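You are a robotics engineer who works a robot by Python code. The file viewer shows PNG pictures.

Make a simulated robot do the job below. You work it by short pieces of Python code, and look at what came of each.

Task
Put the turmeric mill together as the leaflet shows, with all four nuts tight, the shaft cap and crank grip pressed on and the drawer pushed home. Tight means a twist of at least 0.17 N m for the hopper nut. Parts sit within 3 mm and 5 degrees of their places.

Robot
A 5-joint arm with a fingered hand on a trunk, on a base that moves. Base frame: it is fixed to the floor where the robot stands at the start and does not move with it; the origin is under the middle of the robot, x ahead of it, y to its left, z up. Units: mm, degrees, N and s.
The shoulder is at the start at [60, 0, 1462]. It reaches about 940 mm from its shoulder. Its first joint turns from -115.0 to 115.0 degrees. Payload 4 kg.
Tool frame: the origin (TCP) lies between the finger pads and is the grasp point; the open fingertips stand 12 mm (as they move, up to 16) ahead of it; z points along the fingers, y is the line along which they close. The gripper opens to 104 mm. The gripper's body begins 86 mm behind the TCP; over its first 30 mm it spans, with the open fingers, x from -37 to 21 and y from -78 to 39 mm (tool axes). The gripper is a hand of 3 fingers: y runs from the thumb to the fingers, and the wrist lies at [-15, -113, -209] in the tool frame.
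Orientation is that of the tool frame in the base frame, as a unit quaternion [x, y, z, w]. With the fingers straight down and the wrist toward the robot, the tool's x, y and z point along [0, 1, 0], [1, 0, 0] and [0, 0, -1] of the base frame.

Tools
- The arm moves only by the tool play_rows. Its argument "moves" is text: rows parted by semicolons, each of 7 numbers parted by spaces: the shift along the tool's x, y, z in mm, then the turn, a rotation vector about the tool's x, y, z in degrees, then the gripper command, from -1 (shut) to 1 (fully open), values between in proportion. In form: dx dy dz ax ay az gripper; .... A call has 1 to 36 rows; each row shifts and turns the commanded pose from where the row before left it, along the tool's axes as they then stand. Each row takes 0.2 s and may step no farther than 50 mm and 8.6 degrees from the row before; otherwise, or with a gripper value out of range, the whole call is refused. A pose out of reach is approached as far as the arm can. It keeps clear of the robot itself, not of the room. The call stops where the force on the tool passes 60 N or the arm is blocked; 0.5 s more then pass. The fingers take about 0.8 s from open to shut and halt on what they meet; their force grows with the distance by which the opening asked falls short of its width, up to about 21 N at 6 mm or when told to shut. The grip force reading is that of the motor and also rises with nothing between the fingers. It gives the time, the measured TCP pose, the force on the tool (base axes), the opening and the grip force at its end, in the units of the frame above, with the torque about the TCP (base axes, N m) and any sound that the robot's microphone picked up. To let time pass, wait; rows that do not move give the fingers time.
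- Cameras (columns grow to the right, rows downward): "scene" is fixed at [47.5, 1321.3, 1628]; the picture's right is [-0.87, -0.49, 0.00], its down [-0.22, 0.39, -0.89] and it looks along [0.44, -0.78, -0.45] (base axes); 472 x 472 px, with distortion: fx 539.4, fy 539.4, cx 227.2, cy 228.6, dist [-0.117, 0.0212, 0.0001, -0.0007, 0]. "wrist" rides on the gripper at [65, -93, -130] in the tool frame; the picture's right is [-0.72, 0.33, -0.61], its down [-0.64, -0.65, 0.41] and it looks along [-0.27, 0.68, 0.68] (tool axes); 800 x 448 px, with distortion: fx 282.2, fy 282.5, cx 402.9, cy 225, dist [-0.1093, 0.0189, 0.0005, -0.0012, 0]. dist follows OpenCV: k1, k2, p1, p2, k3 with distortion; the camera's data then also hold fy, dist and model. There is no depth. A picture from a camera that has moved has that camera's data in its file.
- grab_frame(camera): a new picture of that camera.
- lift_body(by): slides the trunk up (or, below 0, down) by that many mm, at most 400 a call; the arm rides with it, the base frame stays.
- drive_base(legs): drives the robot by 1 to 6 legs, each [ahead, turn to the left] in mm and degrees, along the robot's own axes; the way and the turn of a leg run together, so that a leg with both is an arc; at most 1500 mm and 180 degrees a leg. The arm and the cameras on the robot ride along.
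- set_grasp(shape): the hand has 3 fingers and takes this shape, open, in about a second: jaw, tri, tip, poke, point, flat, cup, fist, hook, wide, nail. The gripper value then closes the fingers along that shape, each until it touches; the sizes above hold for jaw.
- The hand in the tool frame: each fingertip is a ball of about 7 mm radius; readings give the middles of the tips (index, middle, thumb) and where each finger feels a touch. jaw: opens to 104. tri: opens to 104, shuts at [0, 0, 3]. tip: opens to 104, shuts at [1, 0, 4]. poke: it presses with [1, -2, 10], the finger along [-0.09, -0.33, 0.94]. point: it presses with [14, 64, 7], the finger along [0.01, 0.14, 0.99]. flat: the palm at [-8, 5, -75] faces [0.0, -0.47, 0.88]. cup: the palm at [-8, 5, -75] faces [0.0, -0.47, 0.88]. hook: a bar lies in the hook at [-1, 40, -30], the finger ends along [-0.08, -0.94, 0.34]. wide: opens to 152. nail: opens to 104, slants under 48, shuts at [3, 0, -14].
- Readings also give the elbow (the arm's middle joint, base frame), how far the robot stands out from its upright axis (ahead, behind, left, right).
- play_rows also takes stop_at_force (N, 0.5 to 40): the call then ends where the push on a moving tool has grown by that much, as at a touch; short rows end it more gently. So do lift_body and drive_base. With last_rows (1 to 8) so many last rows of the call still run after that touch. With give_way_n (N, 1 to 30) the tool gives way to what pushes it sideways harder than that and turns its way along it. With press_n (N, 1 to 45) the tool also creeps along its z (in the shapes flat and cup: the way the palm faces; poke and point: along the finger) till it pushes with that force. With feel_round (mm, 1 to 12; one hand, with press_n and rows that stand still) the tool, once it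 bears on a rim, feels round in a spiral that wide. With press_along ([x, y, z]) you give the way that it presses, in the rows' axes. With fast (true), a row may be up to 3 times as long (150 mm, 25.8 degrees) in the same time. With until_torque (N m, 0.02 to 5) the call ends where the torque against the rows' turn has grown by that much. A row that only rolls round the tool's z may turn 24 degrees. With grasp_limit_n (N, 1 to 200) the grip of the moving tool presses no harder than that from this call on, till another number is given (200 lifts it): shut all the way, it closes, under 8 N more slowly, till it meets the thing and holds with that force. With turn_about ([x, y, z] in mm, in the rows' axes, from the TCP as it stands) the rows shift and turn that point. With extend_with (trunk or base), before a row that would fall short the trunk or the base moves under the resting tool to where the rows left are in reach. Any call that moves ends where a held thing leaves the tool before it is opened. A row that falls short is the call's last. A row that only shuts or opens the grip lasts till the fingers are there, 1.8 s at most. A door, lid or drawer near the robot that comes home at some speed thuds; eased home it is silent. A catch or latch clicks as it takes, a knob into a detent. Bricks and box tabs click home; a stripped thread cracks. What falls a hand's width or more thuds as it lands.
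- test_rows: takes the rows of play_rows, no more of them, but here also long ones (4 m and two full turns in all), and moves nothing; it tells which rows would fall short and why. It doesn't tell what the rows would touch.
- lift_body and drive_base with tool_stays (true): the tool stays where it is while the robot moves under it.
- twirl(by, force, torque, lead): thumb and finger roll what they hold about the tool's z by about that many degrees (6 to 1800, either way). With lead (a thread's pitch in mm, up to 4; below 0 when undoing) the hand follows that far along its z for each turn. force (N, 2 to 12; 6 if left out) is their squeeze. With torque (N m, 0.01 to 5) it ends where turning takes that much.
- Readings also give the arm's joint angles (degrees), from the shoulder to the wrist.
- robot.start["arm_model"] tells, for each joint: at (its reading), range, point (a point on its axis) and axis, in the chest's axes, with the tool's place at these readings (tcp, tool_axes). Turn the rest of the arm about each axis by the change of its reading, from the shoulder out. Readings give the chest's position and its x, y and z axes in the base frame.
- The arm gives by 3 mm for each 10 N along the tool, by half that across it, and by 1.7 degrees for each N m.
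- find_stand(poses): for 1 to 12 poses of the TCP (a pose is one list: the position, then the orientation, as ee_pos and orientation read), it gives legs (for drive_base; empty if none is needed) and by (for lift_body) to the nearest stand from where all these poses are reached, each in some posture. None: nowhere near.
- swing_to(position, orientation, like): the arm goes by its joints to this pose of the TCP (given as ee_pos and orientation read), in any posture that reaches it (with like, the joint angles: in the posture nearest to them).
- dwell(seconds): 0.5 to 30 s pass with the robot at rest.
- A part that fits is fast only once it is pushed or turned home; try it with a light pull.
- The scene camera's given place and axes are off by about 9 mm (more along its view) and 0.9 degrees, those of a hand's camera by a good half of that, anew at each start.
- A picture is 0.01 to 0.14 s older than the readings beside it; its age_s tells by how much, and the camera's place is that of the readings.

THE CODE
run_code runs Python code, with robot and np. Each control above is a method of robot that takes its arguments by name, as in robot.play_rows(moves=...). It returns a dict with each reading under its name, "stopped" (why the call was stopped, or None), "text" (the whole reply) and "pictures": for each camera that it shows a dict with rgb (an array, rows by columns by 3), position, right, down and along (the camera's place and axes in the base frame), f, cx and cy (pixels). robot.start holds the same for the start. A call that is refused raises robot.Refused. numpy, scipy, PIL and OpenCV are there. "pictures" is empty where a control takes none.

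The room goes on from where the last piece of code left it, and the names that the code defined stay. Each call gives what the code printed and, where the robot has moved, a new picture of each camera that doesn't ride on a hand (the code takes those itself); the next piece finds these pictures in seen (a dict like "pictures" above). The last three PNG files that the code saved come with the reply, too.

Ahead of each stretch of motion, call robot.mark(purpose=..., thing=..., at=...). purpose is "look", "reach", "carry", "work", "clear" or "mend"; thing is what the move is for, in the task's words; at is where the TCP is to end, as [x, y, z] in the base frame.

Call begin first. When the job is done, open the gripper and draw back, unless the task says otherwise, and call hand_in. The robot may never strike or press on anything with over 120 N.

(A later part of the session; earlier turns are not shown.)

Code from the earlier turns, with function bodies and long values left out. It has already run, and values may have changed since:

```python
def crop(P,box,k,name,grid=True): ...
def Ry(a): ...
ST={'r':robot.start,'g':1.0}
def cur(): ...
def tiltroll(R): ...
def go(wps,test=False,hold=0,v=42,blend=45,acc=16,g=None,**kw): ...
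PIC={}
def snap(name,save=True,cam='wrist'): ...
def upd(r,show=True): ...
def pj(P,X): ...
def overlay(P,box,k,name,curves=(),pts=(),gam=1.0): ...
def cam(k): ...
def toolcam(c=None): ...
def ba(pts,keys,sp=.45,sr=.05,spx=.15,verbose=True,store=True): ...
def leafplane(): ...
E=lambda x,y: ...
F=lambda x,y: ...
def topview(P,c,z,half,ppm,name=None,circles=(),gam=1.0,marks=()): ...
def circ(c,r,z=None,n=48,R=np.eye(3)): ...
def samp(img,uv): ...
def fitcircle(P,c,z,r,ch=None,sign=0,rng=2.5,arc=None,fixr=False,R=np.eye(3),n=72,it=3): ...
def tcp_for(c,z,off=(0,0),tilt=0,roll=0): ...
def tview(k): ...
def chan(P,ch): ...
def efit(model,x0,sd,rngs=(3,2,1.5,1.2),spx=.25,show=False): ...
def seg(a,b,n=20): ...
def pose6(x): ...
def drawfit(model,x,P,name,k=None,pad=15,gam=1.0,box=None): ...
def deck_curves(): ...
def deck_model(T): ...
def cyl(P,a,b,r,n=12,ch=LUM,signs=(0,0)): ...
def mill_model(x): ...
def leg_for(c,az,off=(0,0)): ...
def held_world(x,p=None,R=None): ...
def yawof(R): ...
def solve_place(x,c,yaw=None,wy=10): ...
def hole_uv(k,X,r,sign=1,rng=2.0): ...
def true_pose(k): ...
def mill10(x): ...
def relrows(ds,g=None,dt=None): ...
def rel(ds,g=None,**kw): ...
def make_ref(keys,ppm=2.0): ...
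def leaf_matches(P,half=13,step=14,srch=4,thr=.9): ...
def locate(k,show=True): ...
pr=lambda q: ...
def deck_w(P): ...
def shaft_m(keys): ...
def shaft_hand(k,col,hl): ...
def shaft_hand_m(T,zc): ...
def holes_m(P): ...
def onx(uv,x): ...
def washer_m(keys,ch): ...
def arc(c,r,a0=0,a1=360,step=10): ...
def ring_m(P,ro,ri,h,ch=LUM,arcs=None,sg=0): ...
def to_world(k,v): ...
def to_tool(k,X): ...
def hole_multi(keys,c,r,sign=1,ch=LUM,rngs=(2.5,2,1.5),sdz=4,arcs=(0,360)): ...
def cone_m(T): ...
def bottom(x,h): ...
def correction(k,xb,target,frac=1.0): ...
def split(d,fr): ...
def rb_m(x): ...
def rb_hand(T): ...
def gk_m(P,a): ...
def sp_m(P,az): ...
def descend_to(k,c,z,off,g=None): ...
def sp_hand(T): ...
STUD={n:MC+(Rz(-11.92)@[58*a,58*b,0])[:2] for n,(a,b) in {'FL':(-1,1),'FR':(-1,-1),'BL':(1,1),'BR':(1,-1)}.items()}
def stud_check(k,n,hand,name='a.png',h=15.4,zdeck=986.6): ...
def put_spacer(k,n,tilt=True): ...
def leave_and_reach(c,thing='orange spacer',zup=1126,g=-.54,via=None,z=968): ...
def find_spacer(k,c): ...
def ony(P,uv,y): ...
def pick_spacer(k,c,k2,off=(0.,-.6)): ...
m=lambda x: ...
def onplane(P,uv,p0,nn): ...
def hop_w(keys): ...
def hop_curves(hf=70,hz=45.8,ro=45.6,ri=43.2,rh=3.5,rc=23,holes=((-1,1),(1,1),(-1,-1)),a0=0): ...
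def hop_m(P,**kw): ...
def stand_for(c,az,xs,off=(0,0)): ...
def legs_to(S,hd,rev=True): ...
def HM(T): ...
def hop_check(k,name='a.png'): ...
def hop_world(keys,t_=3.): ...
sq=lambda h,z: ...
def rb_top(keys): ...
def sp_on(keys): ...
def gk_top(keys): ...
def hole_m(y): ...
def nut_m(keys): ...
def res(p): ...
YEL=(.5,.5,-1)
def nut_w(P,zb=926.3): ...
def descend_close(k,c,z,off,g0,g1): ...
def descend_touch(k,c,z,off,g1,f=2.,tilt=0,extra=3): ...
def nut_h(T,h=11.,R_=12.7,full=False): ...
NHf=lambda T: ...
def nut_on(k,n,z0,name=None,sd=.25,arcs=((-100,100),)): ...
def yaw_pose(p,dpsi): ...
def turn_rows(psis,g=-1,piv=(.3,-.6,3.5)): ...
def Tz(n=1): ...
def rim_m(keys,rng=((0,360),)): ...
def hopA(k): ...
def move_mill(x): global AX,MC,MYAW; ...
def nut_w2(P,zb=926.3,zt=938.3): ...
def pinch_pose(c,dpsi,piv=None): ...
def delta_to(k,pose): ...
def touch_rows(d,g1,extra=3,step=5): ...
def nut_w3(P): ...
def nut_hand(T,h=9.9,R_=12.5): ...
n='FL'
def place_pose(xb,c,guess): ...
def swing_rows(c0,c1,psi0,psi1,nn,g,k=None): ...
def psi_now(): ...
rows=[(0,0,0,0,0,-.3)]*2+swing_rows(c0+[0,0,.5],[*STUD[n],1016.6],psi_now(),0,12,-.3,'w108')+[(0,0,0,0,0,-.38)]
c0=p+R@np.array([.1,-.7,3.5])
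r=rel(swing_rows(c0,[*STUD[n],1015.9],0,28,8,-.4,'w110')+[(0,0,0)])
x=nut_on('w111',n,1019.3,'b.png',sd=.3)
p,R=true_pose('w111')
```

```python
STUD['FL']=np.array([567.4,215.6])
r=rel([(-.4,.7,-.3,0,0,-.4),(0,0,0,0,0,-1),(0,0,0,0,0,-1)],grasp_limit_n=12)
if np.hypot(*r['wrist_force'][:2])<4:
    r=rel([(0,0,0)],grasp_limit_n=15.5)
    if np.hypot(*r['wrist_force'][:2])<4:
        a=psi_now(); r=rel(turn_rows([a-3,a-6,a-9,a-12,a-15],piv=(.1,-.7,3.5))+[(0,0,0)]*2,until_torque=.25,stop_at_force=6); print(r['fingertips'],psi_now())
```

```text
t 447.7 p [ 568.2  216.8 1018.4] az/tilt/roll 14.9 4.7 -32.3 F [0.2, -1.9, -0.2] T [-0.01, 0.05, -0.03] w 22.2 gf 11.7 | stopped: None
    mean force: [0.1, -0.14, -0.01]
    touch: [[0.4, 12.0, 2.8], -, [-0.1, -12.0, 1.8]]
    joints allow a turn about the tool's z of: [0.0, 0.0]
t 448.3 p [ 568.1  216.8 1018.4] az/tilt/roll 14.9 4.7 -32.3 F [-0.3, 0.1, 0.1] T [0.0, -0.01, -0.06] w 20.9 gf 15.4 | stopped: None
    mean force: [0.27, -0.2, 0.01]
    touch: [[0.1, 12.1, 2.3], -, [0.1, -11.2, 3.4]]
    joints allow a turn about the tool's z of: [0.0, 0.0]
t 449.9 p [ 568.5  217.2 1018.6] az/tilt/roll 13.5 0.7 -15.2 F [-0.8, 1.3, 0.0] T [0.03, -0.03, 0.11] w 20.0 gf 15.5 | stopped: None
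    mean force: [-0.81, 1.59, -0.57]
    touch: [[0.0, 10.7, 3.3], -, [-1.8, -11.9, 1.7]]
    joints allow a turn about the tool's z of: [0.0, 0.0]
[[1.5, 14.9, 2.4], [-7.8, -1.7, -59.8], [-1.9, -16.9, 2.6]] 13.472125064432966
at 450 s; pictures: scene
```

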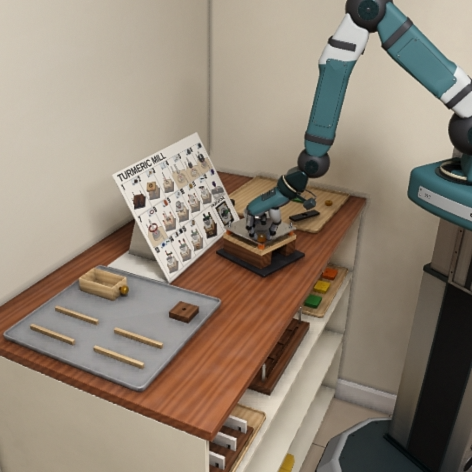

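```python
r=rel(turn_rows([10.5,7.5,4.5,1.5],piv=(.1,-.7,3.5))+[(0,0,0)]*2,until_torque=.16,stop_at_force=6); print(r['fingertips'],psi_now())
print(Tz(1))
```

```text
t 452.4 p [ 566.7  219.  1019.6] az/tilt/roll 12.5 0.1 -1.6 F [0.8, 2.9, -0.3] T [0.02, -0.03, 0.08] w 18.8 gf 14.7 | stopped: stopped in row 6: the force on the tool changed by as much as was asked; the commanded pose now lies on the row's line, as far along as the tool got
    mean force: [1.21, 0.74, 0.17]
    touch: [[-0.6, 11.1, 4.0], -, [5.4, -10.9, 2.0]]
    joints allow a turn about the tool's z of: [0.0, 0.0]
    stopped in row 6: the force on the tool changed by as much as was asked; the commanded pose now lies on the row's line, as far along as the tool got
[[-0.1, 15.5, 4.2], [-7.8, -1.7, -59.8], [7.3, -15.9, 2.5]] 1.396941672292625
[[0.01 0.01 0.03]]
at 453 s; pictures: scene
```

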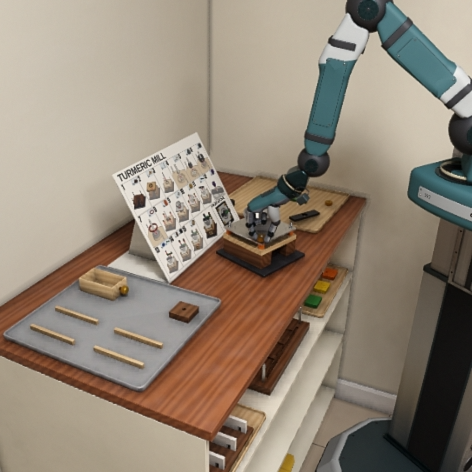

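```python
snap('w112'); locate('w112'); x=nut_on('w112',n,1019.3,'b.png',sd=2,arcs=((-70,20),(60,100))); print(to_tool('w112',x[:3])); print(ST['r']['text'])
```

```text
leaflet 244 med 0.03 d [0.06, -0.22, -0.49, -0.02, 0.05, 0.04] TCP [ 566.97  219.12 1018.85]
fit [565.28, 214.95, 1020.48, 13.14] sd [1.46, 0.7, 1.71, 0.22] med 0.12 n 14/18
[-2.63 -3.68  1.57]
time_s: 452.9
ee_pos: [566.6, 219.1, 1019.7]
orientation: [0.618, 0.786, -0.005, 0.007]
wrist_force: [0.0, 4.3, 0.2]
mean force: [0.31, 4.67, 0.14]
torque: [0.01, 0.01, 0.03]
width: 18.5
grasp_force: 15.3
shape: tip
fingertips: [[-0.1, 15.5, 4.2], [-7.8, -1.7, -59.8], [6.1, -15.1, 1.6]]
touch: [[-0.4, 11.0, 3.6], -, [3.8, -9.8, 1.9]]
joint angles: [50.0, 41.3, 0.0, 129.9, 0.0, -28.2, -1.6]
elbow: [370.4, 160.8, 1573.2]
trunk travel left (down, up): [-856.0, 134.0]
robot x, y, heading: [95.7, 49.7, 62.6]
stands out: [408.0, 286.0, 326.0, 385.0]
chest position: [96.9, 52.8, 1343.0]
chest axes: [[0.4622, 0.8868, -0.0005], [-0.8868, 0.4622, -0.0003], [0.0, 0.0006, 1.0]]
at 453 s; pictures: w112.png, b.png
```

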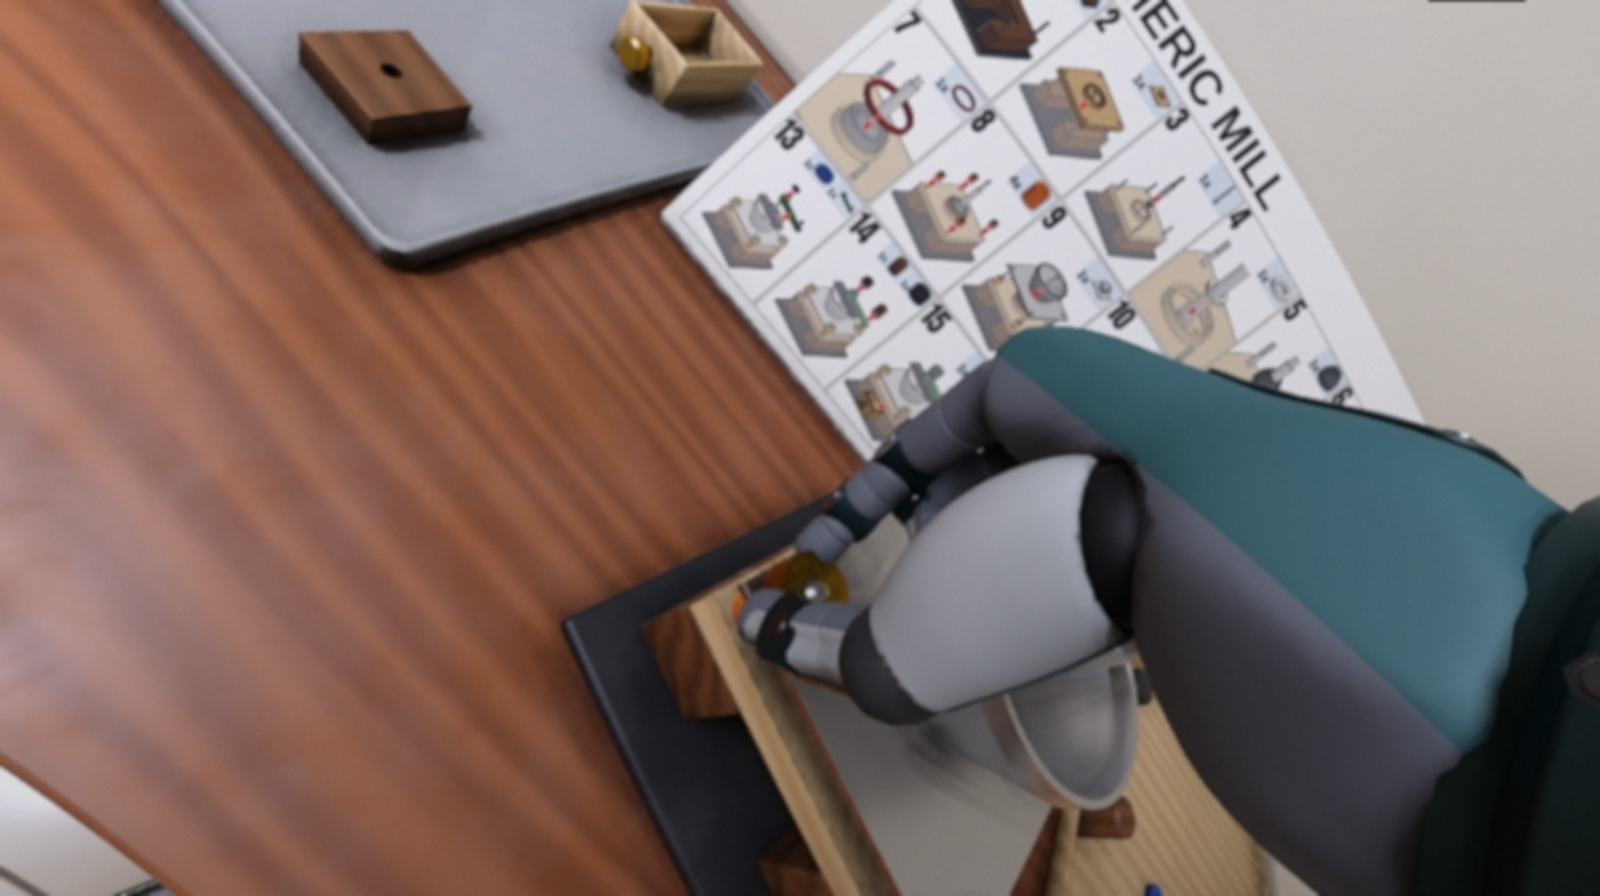

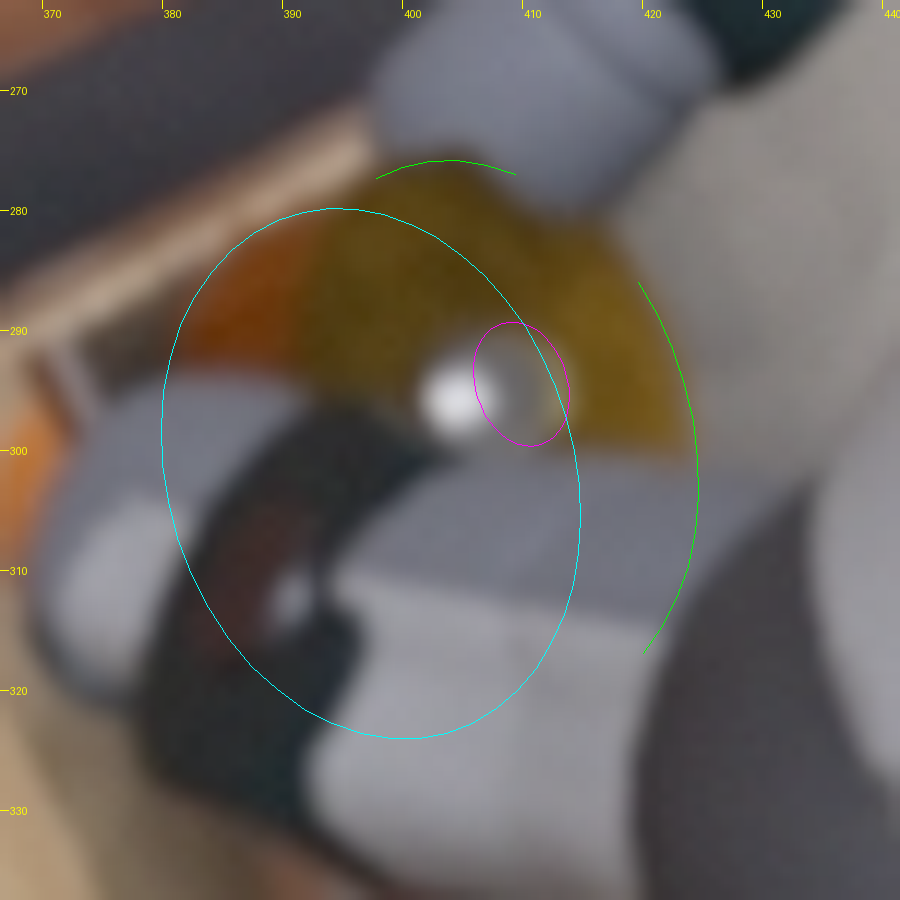

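```python
robot.mark(purpose='mend',thing='nut',at=[*STUD[n],1019.3])
PV=np.array([.1,-.7,3.5])
p,R=true_pose('w112'); c0=p+R@PV
r=rel([(0,0,0,0,0,-.36)]+swing_rows(c0,[567.0,215.6,1015.9],psi_now(),18,6,-.36,'w112')+[(0,0,0,0,0,-.36)],grasp_limit_n=12)
def nut_state(k,z=1019.3,name='b.png',arcs=((-100,100),),sd=.5):
    snap(k,save=False); locate(k); P=cam(k)
    def m(x):
        c=np.array([x[0],x[1],z]); a=np.degrees(np.arctan2(c[1]-P['position'][1],c[0]-P['position'][0]))
        return [(P,arc(c,x[2],a+a0,a+a1,8),0,YEL) for a0,a1 in arcs]
    x=efit(m,[*STUD[n],12.45],[2,2,.1],rngs=(3,2,1.5)); p,R=true_pose(k); c=np.array([x[0],x[1],z-3.5])
    e=c-(p+R@PV); print('nut',x.round(2),'pinch->nut world',e.round(2),'tool',(R.T@e).round(2),'psi %.1f'%psi_now())
    if name:
        u=pj(P,c); overlay(PIC[k],(u[0]-40,u[1]-35,u[0]+35,u[1]+40),10,name,[pj(P,X) for _,X,_,_ in m(x)]+[(pj(P,circ(x[:2],3,1021.5)),1)],gam=.7)
    return e,x
e,x=nut_state('w113')
```

```text
t 456.2 p [ 568.6  216.4 1020. ] az/tilt/roll 13.6 1.9 -20.8 F [-0.2, 0.4, -0.4] T [0.03, 0.02, -0.01] w 33.7 gf 0.1 | stopped: None
    joints allow a turn about the tool's z of: [0.0, 0.0]
leaflet 173 med 0.04 d [-0.17, -0.27, -0.0, 0.04, 0.05, -0.01] TCP [ 568.06  215.57 1019.41]
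nut [567.78 215.44  12.56] pinch->nut world [-0.01  0.8  -0.17] tool [0.72 0.39 0.01] psi 18.1
at 456 s; pictures: scene, b.png
```

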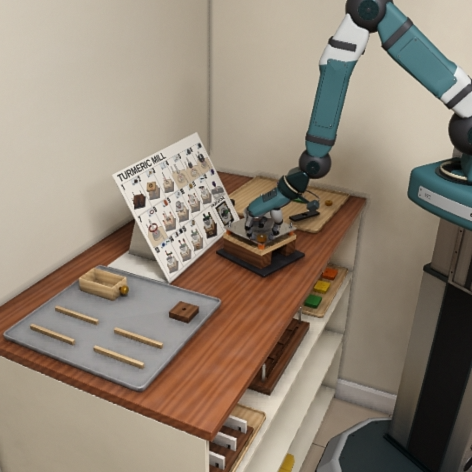

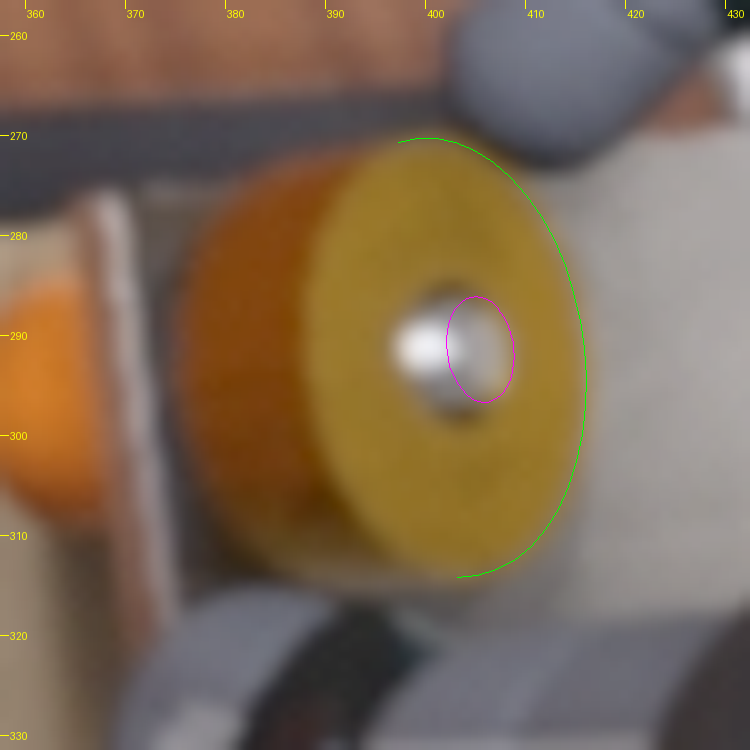

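```python
STUD['FL']=np.array([567.6,215.4]); PV=np.array([.8,-.6,3.5])
robot.mark(purpose='work',thing='nut',at=[*STUD[n],1019.3])
r=rel([(0,0,0,0,0,-1)]*2,grasp_limit_n=12)
a=psi_now(); r=rel(turn_rows([a-3,a-6,a-9,a-12],piv=PV)+[(0,0,0)]*2,until_torque=.25); print(r['fingertips'])
GR=((-75,15),(60,100))
e,x=nut_state('w114',arcs=GR)
```

```text
t 457.9 p [ 568.5  216.3 1019.7] az/tilt/roll 13.6 1.9 -20.8 F [0.5, 0.3, -0.2] T [-0.02, 0.0, 0.03] w 19.6 gf 12.1 | stopped: None
    mean force: [0.05, 0.1, 0.08]
    touch: [[-0.6, 12.9, 4.2], -, [-0.3, -12.0, 2.8]]
    joints allow a turn about the tool's z of: [0.0, 0.0]
t 459.6 p [ 568.7  216.8 1018.3] az/tilt/roll 12.6 0.2 -6.8 F [1.0, 0.7, -0.2] T [0.04, 0.0, 0.1] w 19.9 gf 11.6 | stopped: None
    mean force: [1.2, 0.73, -0.03]
    touch: [[-0.4, 12.3, 3.8], -, [-1.4, -12.2, 2.1]]
    joints allow a turn about the tool's z of: [0.0, 0.0]
[[1.2, 16.5, 3.5], [-9.0, -2.1, -58.9], [-2.1, -17.2, 2.1]]
leaflet 228 med 0.03 d [-0.55, -0.56, 0.55, -0.01, 0.01, 0.03] TCP [ 567.89  215.97 1018.88]
nut [567.45 214.91  12.32] pinch->nut world [ 0.31 -1.39  0.47] tool [-1.45 -0.14 -0.37] psi 6.0
at 460 s; pictures: scene, b.png
```

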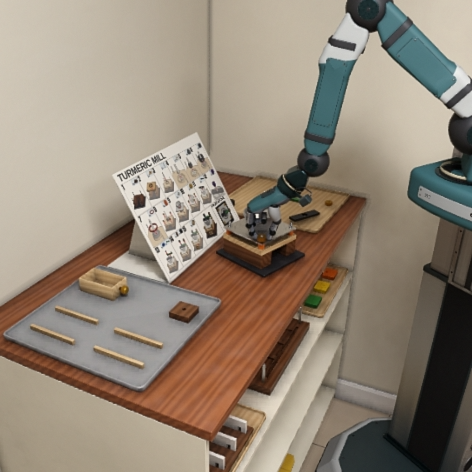

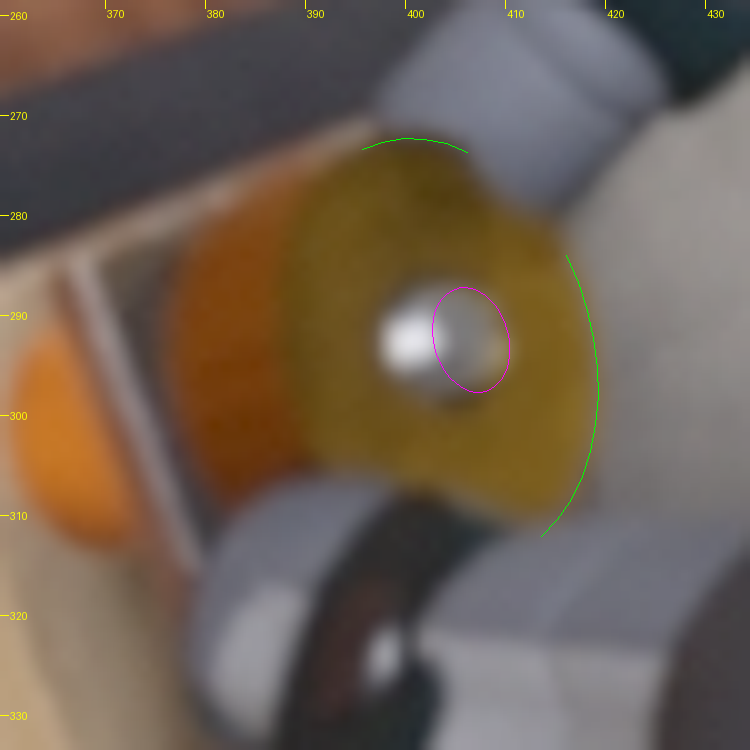

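```python
def add_shift(rows,s):
    return [(*(np.array(w[:3])+np.array(s)/len(rows)),*w[3:]) for w in rows]
r=rel(add_shift(turn_rows([3.7,1.4,-1],piv=PV),[.2,-1.5,0])+[(0,0,0)]*2,until_torque=.2); print(r['fingertips'])
e,x=nut_state('w115',arcs=GR)
```

```text
t 461.7 p [ 568.2  211.3 1020. ] az/tilt/roll 11.6 0.2 1.2 F [2.0, -4.2, 0.5] T [-0.04, -0.02, 0.09] w 19.6 gf 11.6 | stopped: None
    mean force: [1.55, -0.5, 0.2]
    touch: [[1.7, 12.2, 3.7], -, [3.3, -12.0, 3.2]]
    joints allow a turn about the tool's z of: [0.0, 0.0]
[[-0.2, 15.7, 4.1], [-9.0, -2.1, -58.9], [0.4, -16.6, 3.4]]
leaflet 261 med 0.03 d [0.19, 0.17, 0.04, 0.03, 0.03, 0.03] TCP [ 568.02  211.93 1019.5 ]
nut [567.13 215.16  12.36] pinch->nut world [-0.15  2.51 -0.21] tool [2.49 0.32 0.24] psi -0.8
at 462 s; pictures: scene, b.png
```

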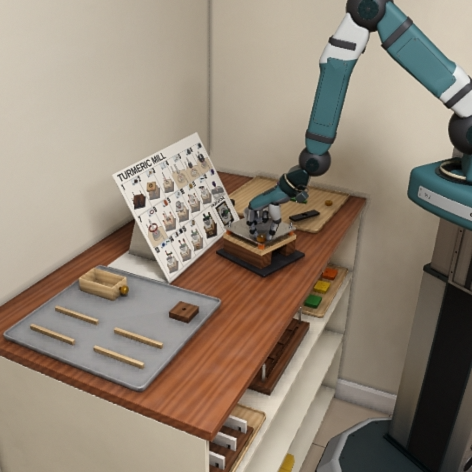

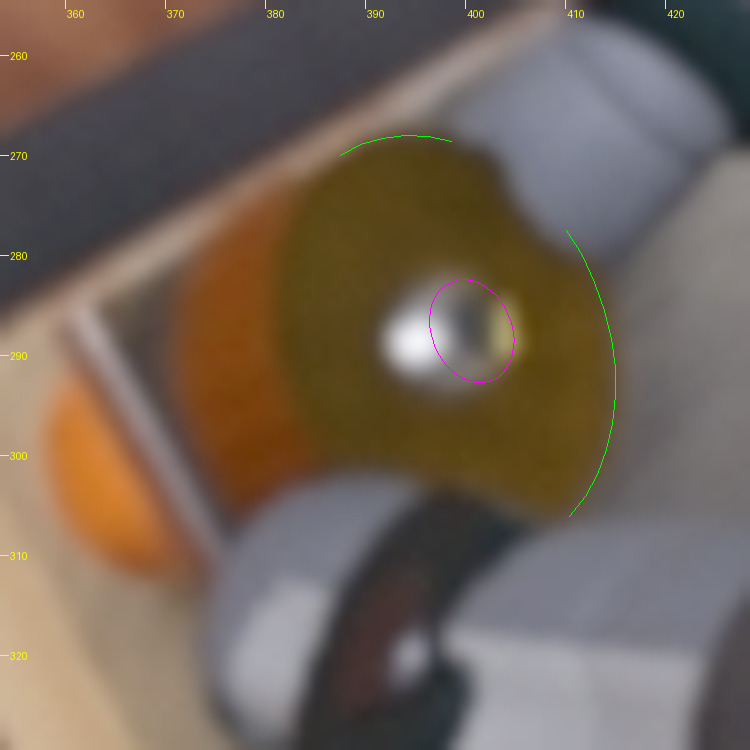

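```python
robot.mark(purpose='mend',thing='nut',at=[*STUD[n],1027])
r=rel([(0,0,0,0,0,-.2),(0,2,4,0,0,.3),(0,1,4,0,0,1)])
r=upd(robot.set_grasp(shape='tri')); ST['g']=1; print(r['fingertips'])
r=rel([(0,0,0,0,0,-.3)]); print(r['fingertips'])
e,x=nut_state('w116'); crop(PIC['w116'],(330,200,500,380),6,'a.png')
```

```text
t 464.6 p [ 567.4  215.  1028.9] az/tilt/roll 11.9 0.1 1.1 F [0.0, -0.1, 0.7] T [0.01, -0.01, 0.0] w 90.7 gf 0.0 | stopped: None
    joints allow a turn about the tool's z of: [0.0, 0.0]
t 465.7 p [ 567.3  215.  1028.8] az/tilt/roll 11.9 0.1 1.1 F [1.2, 0.7, -0.3] T [0.05, -0.03, 0.03] w 94.8 gf 0.1 | stopped: None
[[9.5, 58.6, 3.1], [-9.1, 52.6, 4.3], [-0.7, -59.5, 2.4]]
t 467.7 p [ 567.3  215.  1028.9] az/tilt/roll 11.9 0.1 1.1 F [-0.6, -0.1, 0.2] T [0.01, 0.01, -0.02] w 36.7 gf 0.1 | stopped: None
    mean force: [-0.08, -0.02, 0.1]
    joints allow a turn about the tool's z of: [0.0, 0.0]
[[7.6, 24.4, 3.7], [-8.2, 24.4, 3.6], [-0.8, -24.7, 2.3]]
leaflet 251 med 0.03 d [0.35, 0.6, -0.58, 0.04, 0.05, 0.06] TCP [ 568.16  216.21 1027.78]
nut [567.64 214.96  12.34] pinch->nut world [ 0.23 -1.97 -8.49] tool [-2.09 -0.16  8.46] psi -0.9
at 468 s; pictures: scene, b.png, a.png
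```

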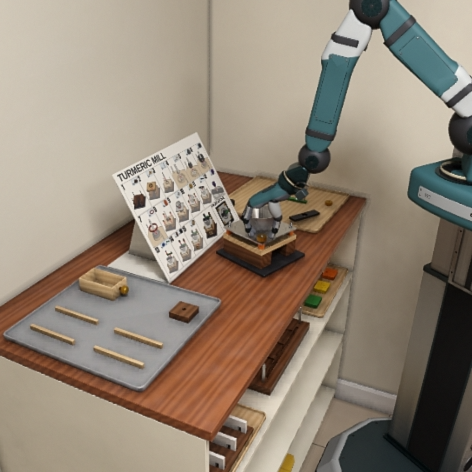

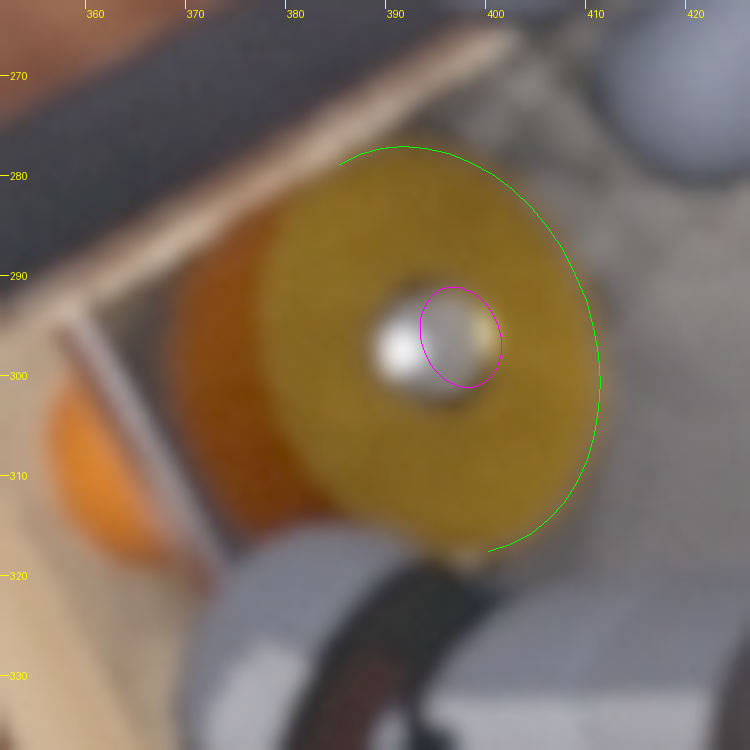

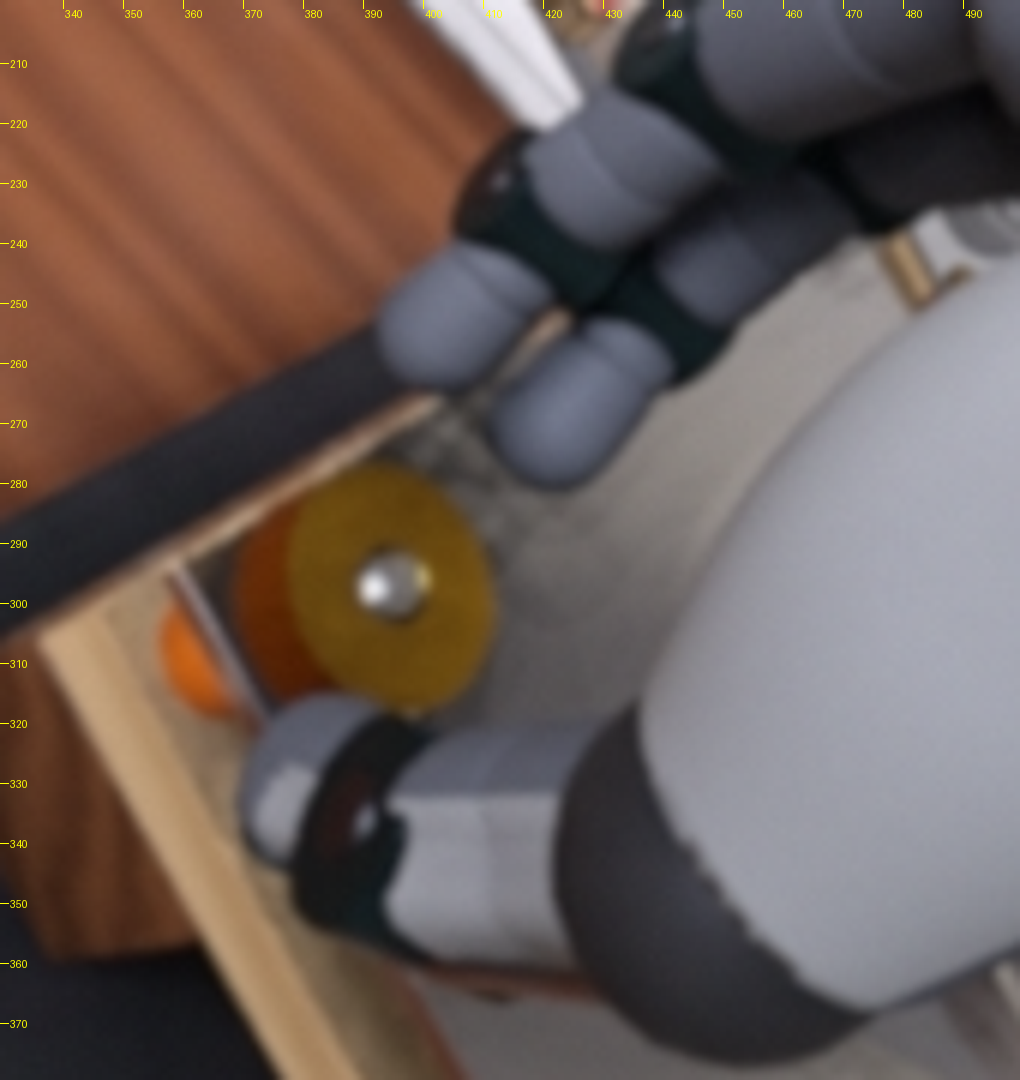

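```python
PV=np.array([0,.3,3.4]); STUD['FL']=np.array([567.5,215.2])
robot.mark(purpose='work',thing='nut',at=[*STUD[n],1019.5])
def swing_rows(c0,c1,psi0,psi1,nn,g,k=None):
    p,R=cur(); now=np.array([*p,*tiltroll(R)]); off=np.zeros(5)
    if k: pt,Rt=true_pose(k); off=now-np.array([*pt,*tiltroll(Rt)])
    rows=[]; fr=(1-np.cos(np.linspace(0,np.pi,nn+1)[1:]))/2
    for f in fr:
        q=pinch_pose(np.array(c0)*(1-f)+np.array(c1)*f,psi0*(1-f)+psi1*f+1e-6,PV)+off
        rows.append((*(q-now),g)); now=q
    return rows
p,R=true_pose('w116')
r=rel(swing_rows(p+R@PV,[*STUD[n],1016.1],psi_now(),14,5,-.36,'w116')+[(0,0,0,0,0,-.36)])
e,x=nut_state('w117')
```

```text
t 469.1 p [ 566.   215.8 1019.6] az/tilt/roll 13.4 1.2 -16.2 F [0.3, 0.0, 0.9] T [0.01, 0.04, -0.02] w 34.8 gf 0.1 | stopped: None
    joints allow a turn about the tool's z of: [0.0, 0.0]
leaflet 189 med 0.04 d [0.81, 0.47, -0.16, -0.03, 0.06, 0.05] TCP [ 566.73  215.92 1018.94]
nut [568.03 215.21  12.56] pinch->nut world [ 0.77 -0.31  0.21] tool [-0.65  0.55 -0.1 ] psi 14.2
at 469 s; pictures: scene, b.png
```

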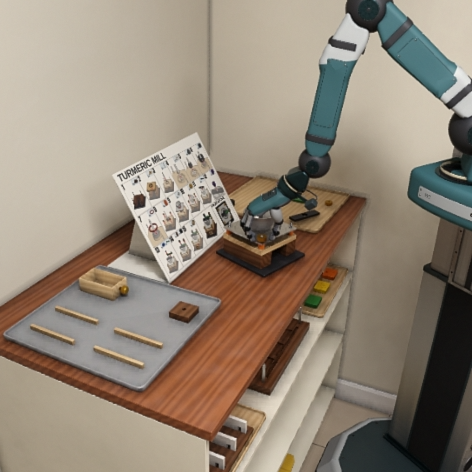

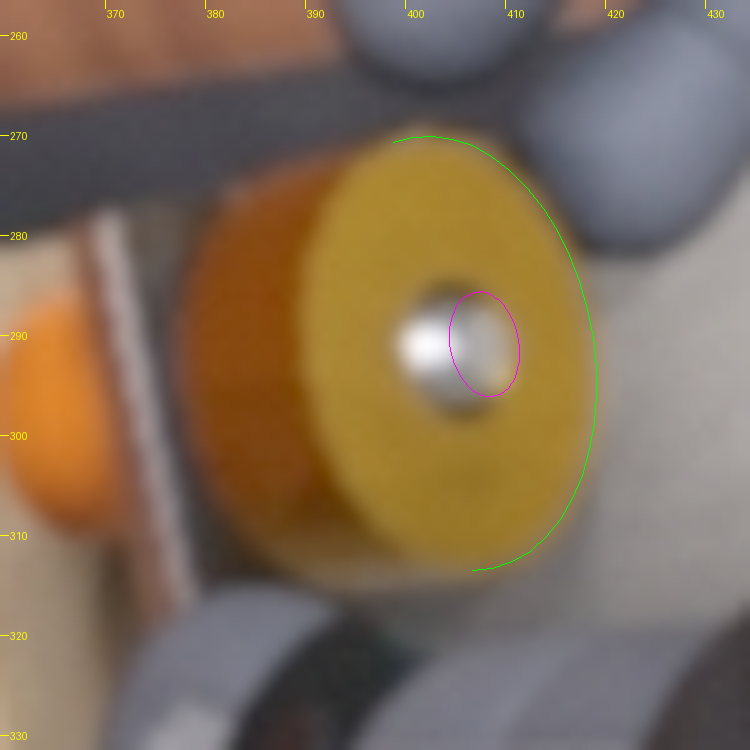

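```python
r=rel([(0,0,0,0,0,-1)]*2,grasp_limit_n=12); print(r['fingertips'])
if np.hypot(*r['wrist_force'][:2])<4:
    r=rel([(0,0,0)],grasp_limit_n=19); print(r['fingertips'])
    if np.hypot(*r['wrist_force'][:2])<4:
        a=psi_now(); r=rel(turn_rows([a-3,a-6,a-9,a-12],piv=PV)+[(0,0,0)]*2,until_torque=.26); print(r['fingertips'])
e,x=nut_state('w118',arcs=((-80,-25),(65,100)))
```

```text
t 470.6 p [ 566.3  216.  1019.7] az/tilt/roll 13.6 1.2 -15.9 F [0.2, -0.3, -0.3] T [0.01, 0.02, -0.01] w 18.7 gf 8.3 | stopped: None
    mean force: [0.51, 0.05, 0.06]
    touch: [[5.7, 11.2, 4.7], [-6.6, 10.8, 2.9], [-0.1, -11.2, 3.1]]
    joints allow a turn about the tool's z of: [0.0, 0.0]
[[9.4, 15.1, 3.9], [-9.3, 15.0, 2.7], [0.1, -17.6, 3.2]]
t 471.3 p [ 567.3  216.9 1019.5] az/tilt/roll 13.6 1.2 -15.9 F [0.4, 0.4, 0.4] T [-0.02, -0.02, 0.02] w 17.0 gf 15.0 | stopped: None
    mean force: [0.73, 0.58, 0.11]
    touch: [[6.3, 11.2, 4.7], [-7.6, 11.1, 3.8], [-0.5, -12.5, 2.6]]
    joints allow a turn about the tool's z of: [0.0, 0.0]
[[8.0, 14.2, 4.9], [-9.0, 14.0, 3.5], [0.1, -17.6, 3.2]]
t 472.7 p [ 567.2  217.  1019.4] az/tilt/roll 12.3 -0.1 -2.6 F [1.0, 1.1, -1.3] T [0.01, -0.09, 0.15] w 15.2 gf 18.8 | stopped: None
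    mean force: [0.45, 1.63, 0.28]
    touch: [[6.4, 10.9, 3.5], [-7.0, 10.9, 4.3], [-1.0, -11.4, 1.9]]
    joints allow a turn about the tool's z of: [0.0, 0.0]
[[8.8, 13.9, 3.8], [-8.8, 14.7, 3.9], [-2.2, -15.7, 2.6]]
leaflet 242 med 0.03 d [-0.33, 0.0, -0.24, 0.02, 0.04, 0.02] TCP [ 566.74  216.68 1019.08]
nut [567.3  214.82  12.41] pinch->nut world [ 0.26 -1.85  0.12] tool [-1.86 -0.21 -0.07] psi 2.2
at 473 s; pictures: scene, b.png
```

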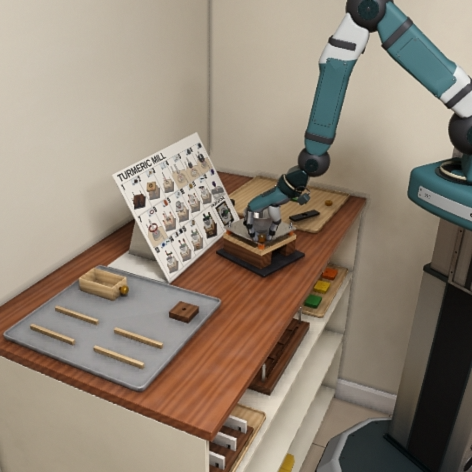

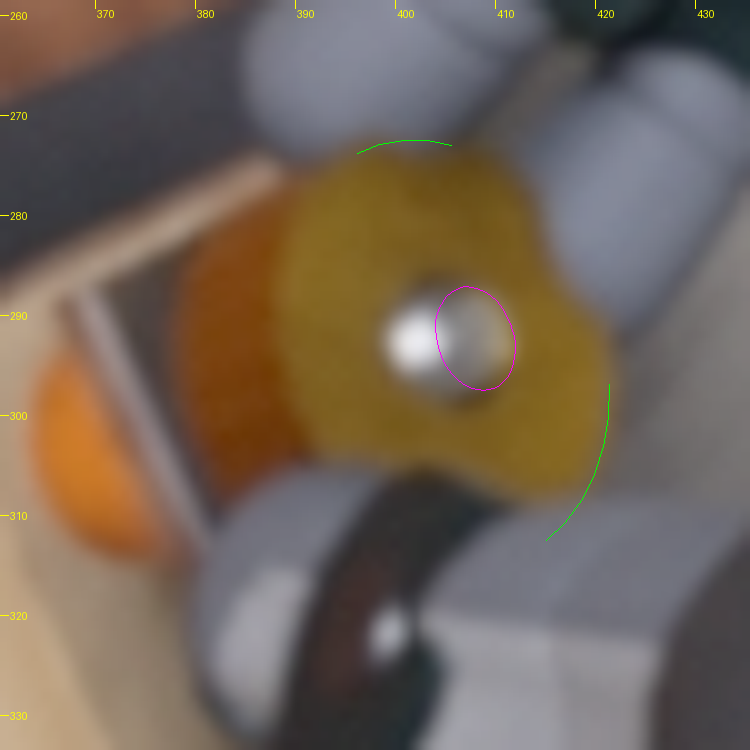

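```python
r=rel(add_shift(turn_rows([-.5,-3.2,-6],piv=PV),[0,-.6,0])+[(0,0,0)]*2,until_torque=.15,grasp_limit_n=21); print(r['fingertips'])
print(Tz(2))
e,x=nut_state('w119',arcs=((-80,-25),(65,100)))
```

```text
t 473.8 p [ 567.3  216.9 1019.4] az/tilt/roll 11.6 0.2 6.7 F [-0.1, 2.6, 0.9] T [-0.01, -0.04, 0.24] w 15.0 gf 20.6 | stopped: None
    mean force: [0.39, 2.1, -0.18]
    touch: [[6.5, 10.7, 3.9], [-7.3, 10.5, 4.1], [-0.8, -12.2, 2.4]]
    joints allow a turn about the tool's z of: [0.0, 0.0]
[[8.5, 12.9, 4.0], [-9.7, 15.1, 2.9], [-3.0, -16.3, 2.3]]
[[ 0.01 -0.03  0.2 ]
 [ 0.   -0.06  0.24]]
leaflet 272 med 0.03 d [-0.27, -0.71, 0.24, -0.03, -0.02, 0.07] TCP [ 566.93  216.46 1019.21]
nut [567.19 215.04  12.43] pinch->nut world [-0.01 -1.69 -0.01] tool [-1.68 -0.19 -0.11] psi -5.9
at 475 s; pictures: scene, b.png
```

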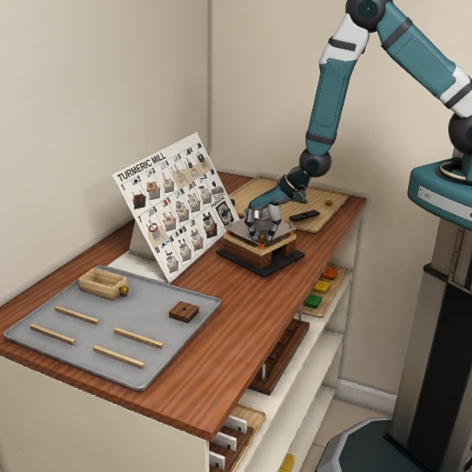

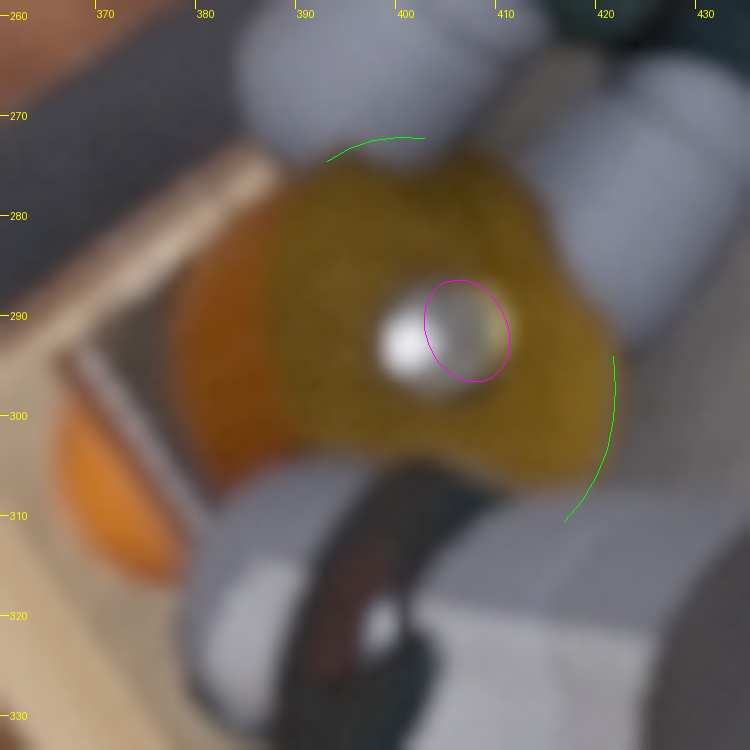

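```python
robot.mark(purpose='clear',thing='nut',at=[*STUD[n],1075])
r=rel([(0,0,0,0,0,-.3),(0,0,1,0,0,-.3)],grasp_limit_n=7)
PV=np.array([.6,-.6,3.5]); c2=np.array([722.3,-362.2,935.0])
v=pinch_pose(c2+[0,3,36],16,PV); print(v)
p,R=cur(); t0,r0=tiltroll(R)
robot.mark(purpose='reach',thing='nut',at=[722.3,-361,938])
W=[(p[0]-2,p[1]+3,1066,0,0,-.3),(530,170,1088,0,0,0),(560,0,1080,0,-4,.6),(v[0]-25,v[1]+60,1015,v[3],v[4],1),(*v,1)]
r=go(W,v=46,acc=13,blend=25)
r=upd(robot.set_grasp(shape='tip')); ST['g']=1
snap('w120'); locate('w120')
Pw=cam('w120'); x=efit(nut_w3(Pw),[722.3,-362.2,939,12.5,9.9],[3,3,.1,.15,.5],rngs=(4,3,2,1.5),show=True); N2=x
drawfit(nut_w3(Pw),x,PIC['w120'],'a.png',pad=25,gam=.7)
```

```text
t 476.5 p [ 566.8  215.4 1020.3] az/tilt/roll 11.4 0.0 6.9 F [-0.1, -0.1, -0.3] T [-0.03, 0.01, -0.03] w 38.0 gf 0.1 | stopped: None
    joints allow a turn about the tool's z of: [0.0, 0.0]
[ 722.9  -359.32  974.55    1.55  -19.  ]
t 480.8 p [ 723.  -360.2  975.9] az/tilt/roll -38.3 1.6 -19.2 F [-1.0, 0.0, -0.6] T [0.01, 0.01, 0.02] w 97.9 gf 0.0 | stopped: None
    joints allow a turn about the tool's z of: [0.0, 0.0]
t 481.8 p [ 724.1 -359.3  977.8] az/tilt/roll -38.3 1.6 -19.2 F [-0.8, -0.1, -0.1] T [-0.01, -0.02, -0.04] w 94.8 gf 0.1 | stopped: None
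leaflet not seen
fit [720.19, -361.41, 938.99, 12.21, 9.83] sd [0.06, 0.12, 0.1, 0.05, 0.21] med 0.21 n 45/46
at 482 s; pictures: scene, w120.png, a.png
```

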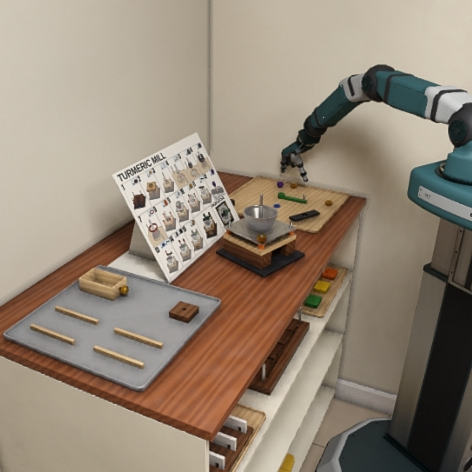

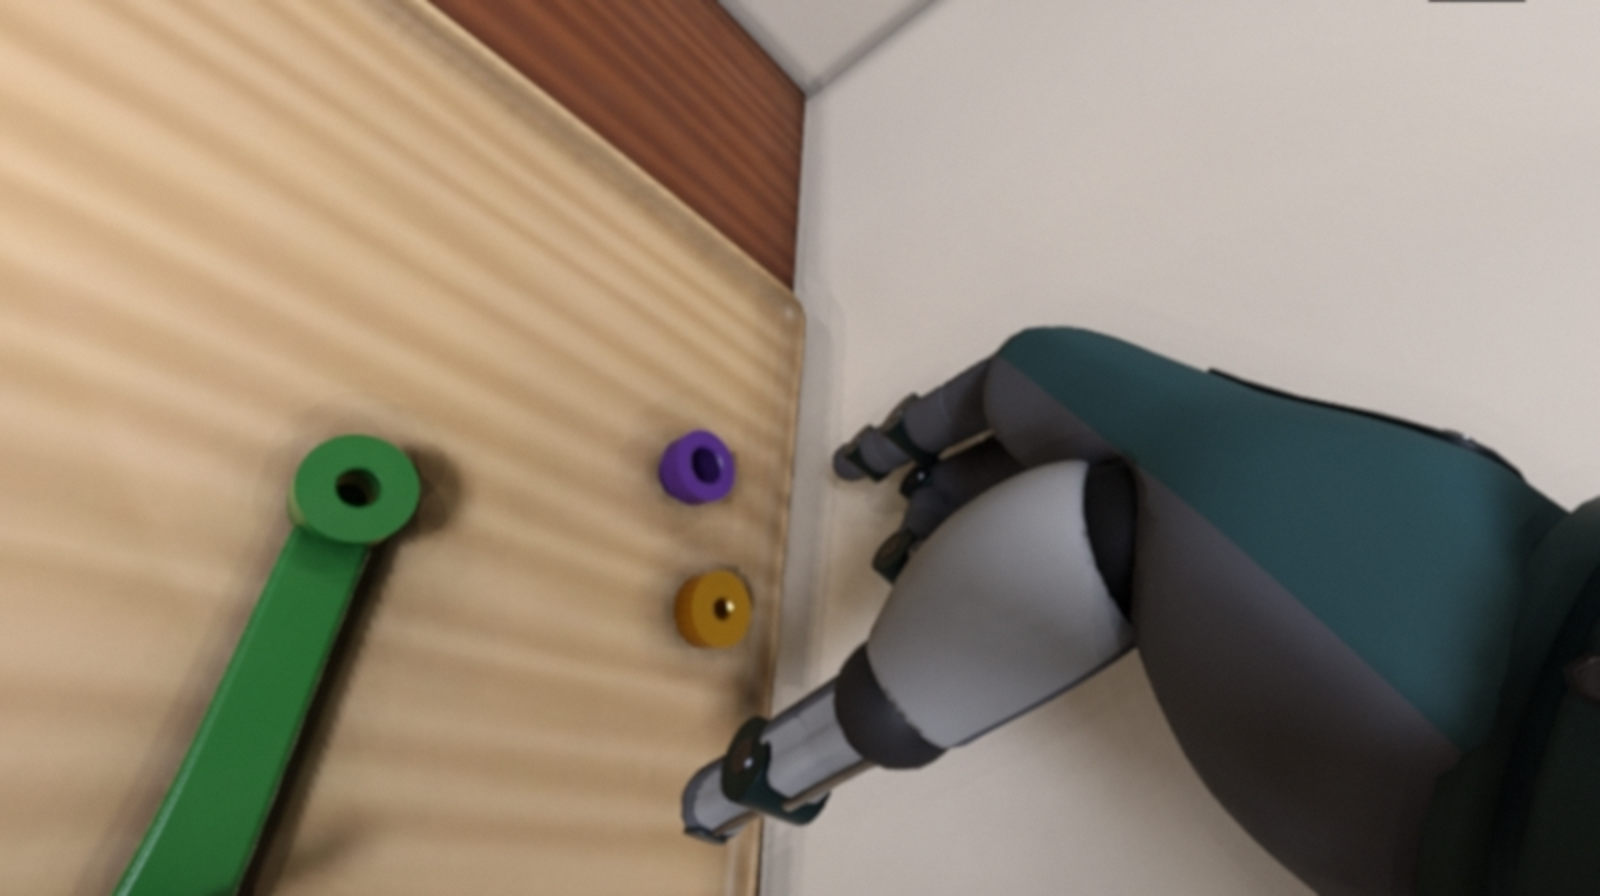

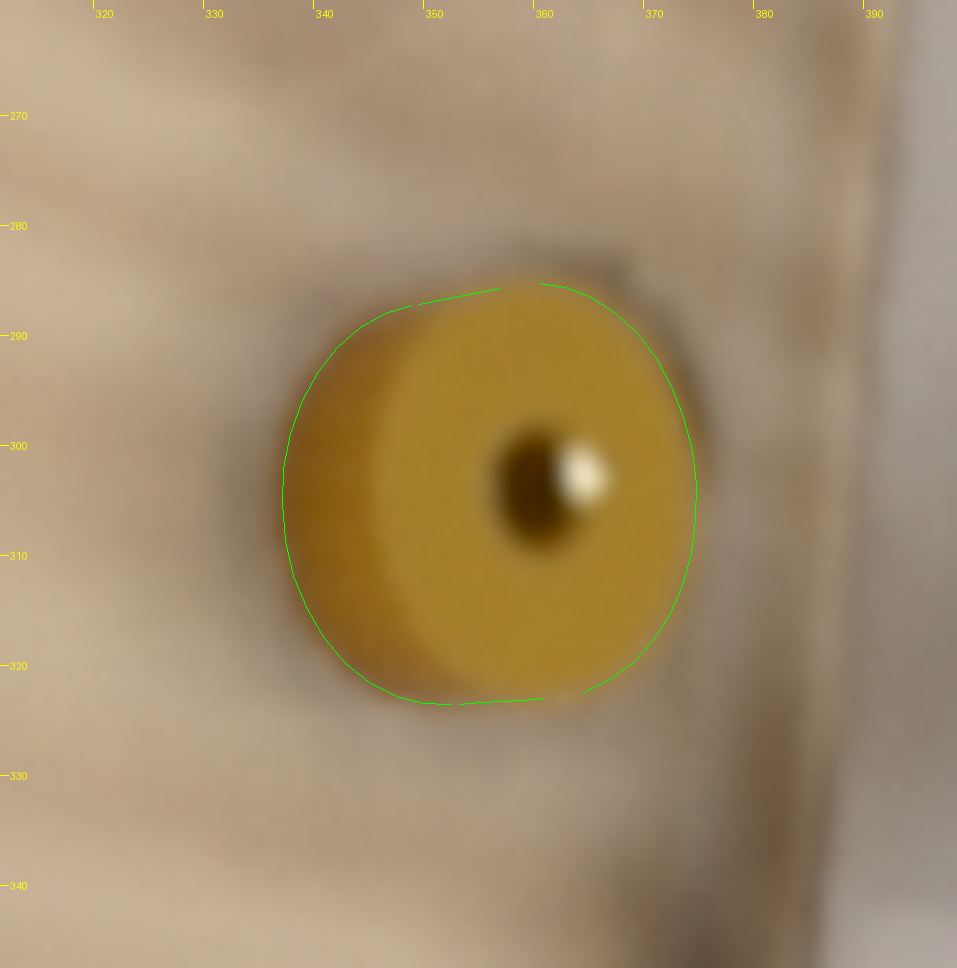

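```python
P_=pinch_pose([N2[0],N2[1],935.3],16,PV); d=delta_to('w120',P_); print(d)
r=rel(touch_rows(d,-.37,extra=0),stop_at_force=1.8); print(r['fingertips'])
snap('w121',save=False); Pw=cam('w121'); x=efit(nut_w3(Pw),[N2[0],N2[1],939,12.4,9.9],[3,3,.1,.15,.5],rngs=(4,3,2,1.5),show=True)
drawfit(nut_w3(Pw),x,PIC['w121'],'a.png',pad=25,gam=.7)
p,R=true_pose('w121'); e=np.array([x[0],x[1],935.3])-(p+R@PV); print(e,R.T@e)
```

```text
[ -2.94  -1.26 -37.72  -0.01   0.04]
t 486.6 p [ 720.1 -362.8  937.9] az/tilt/roll -38.5 1.5 -19.3 F [-0.5, 0.1, -0.1] T [0.01, -0.01, -0.02] w 33.2 gf 0.1 | stopped: None
    joints allow a turn about the tool's z of: [0.0, 0.0]
[[0.0, 24.4, 3.9], [-8.9, -3.7, -47.8], [0.2, -23.7, 2.6]]
fit [719.3, -361.0, 939.01, 12.55, 9.71] sd [0.06, 0.14, 0.1, 0.04, 0.15] med 0.18 n 46/46
[0.08 0.48 1.4 ] [ 0.17 -0.12 -1.46]
at 487 s; pictures: scene, a.png
```

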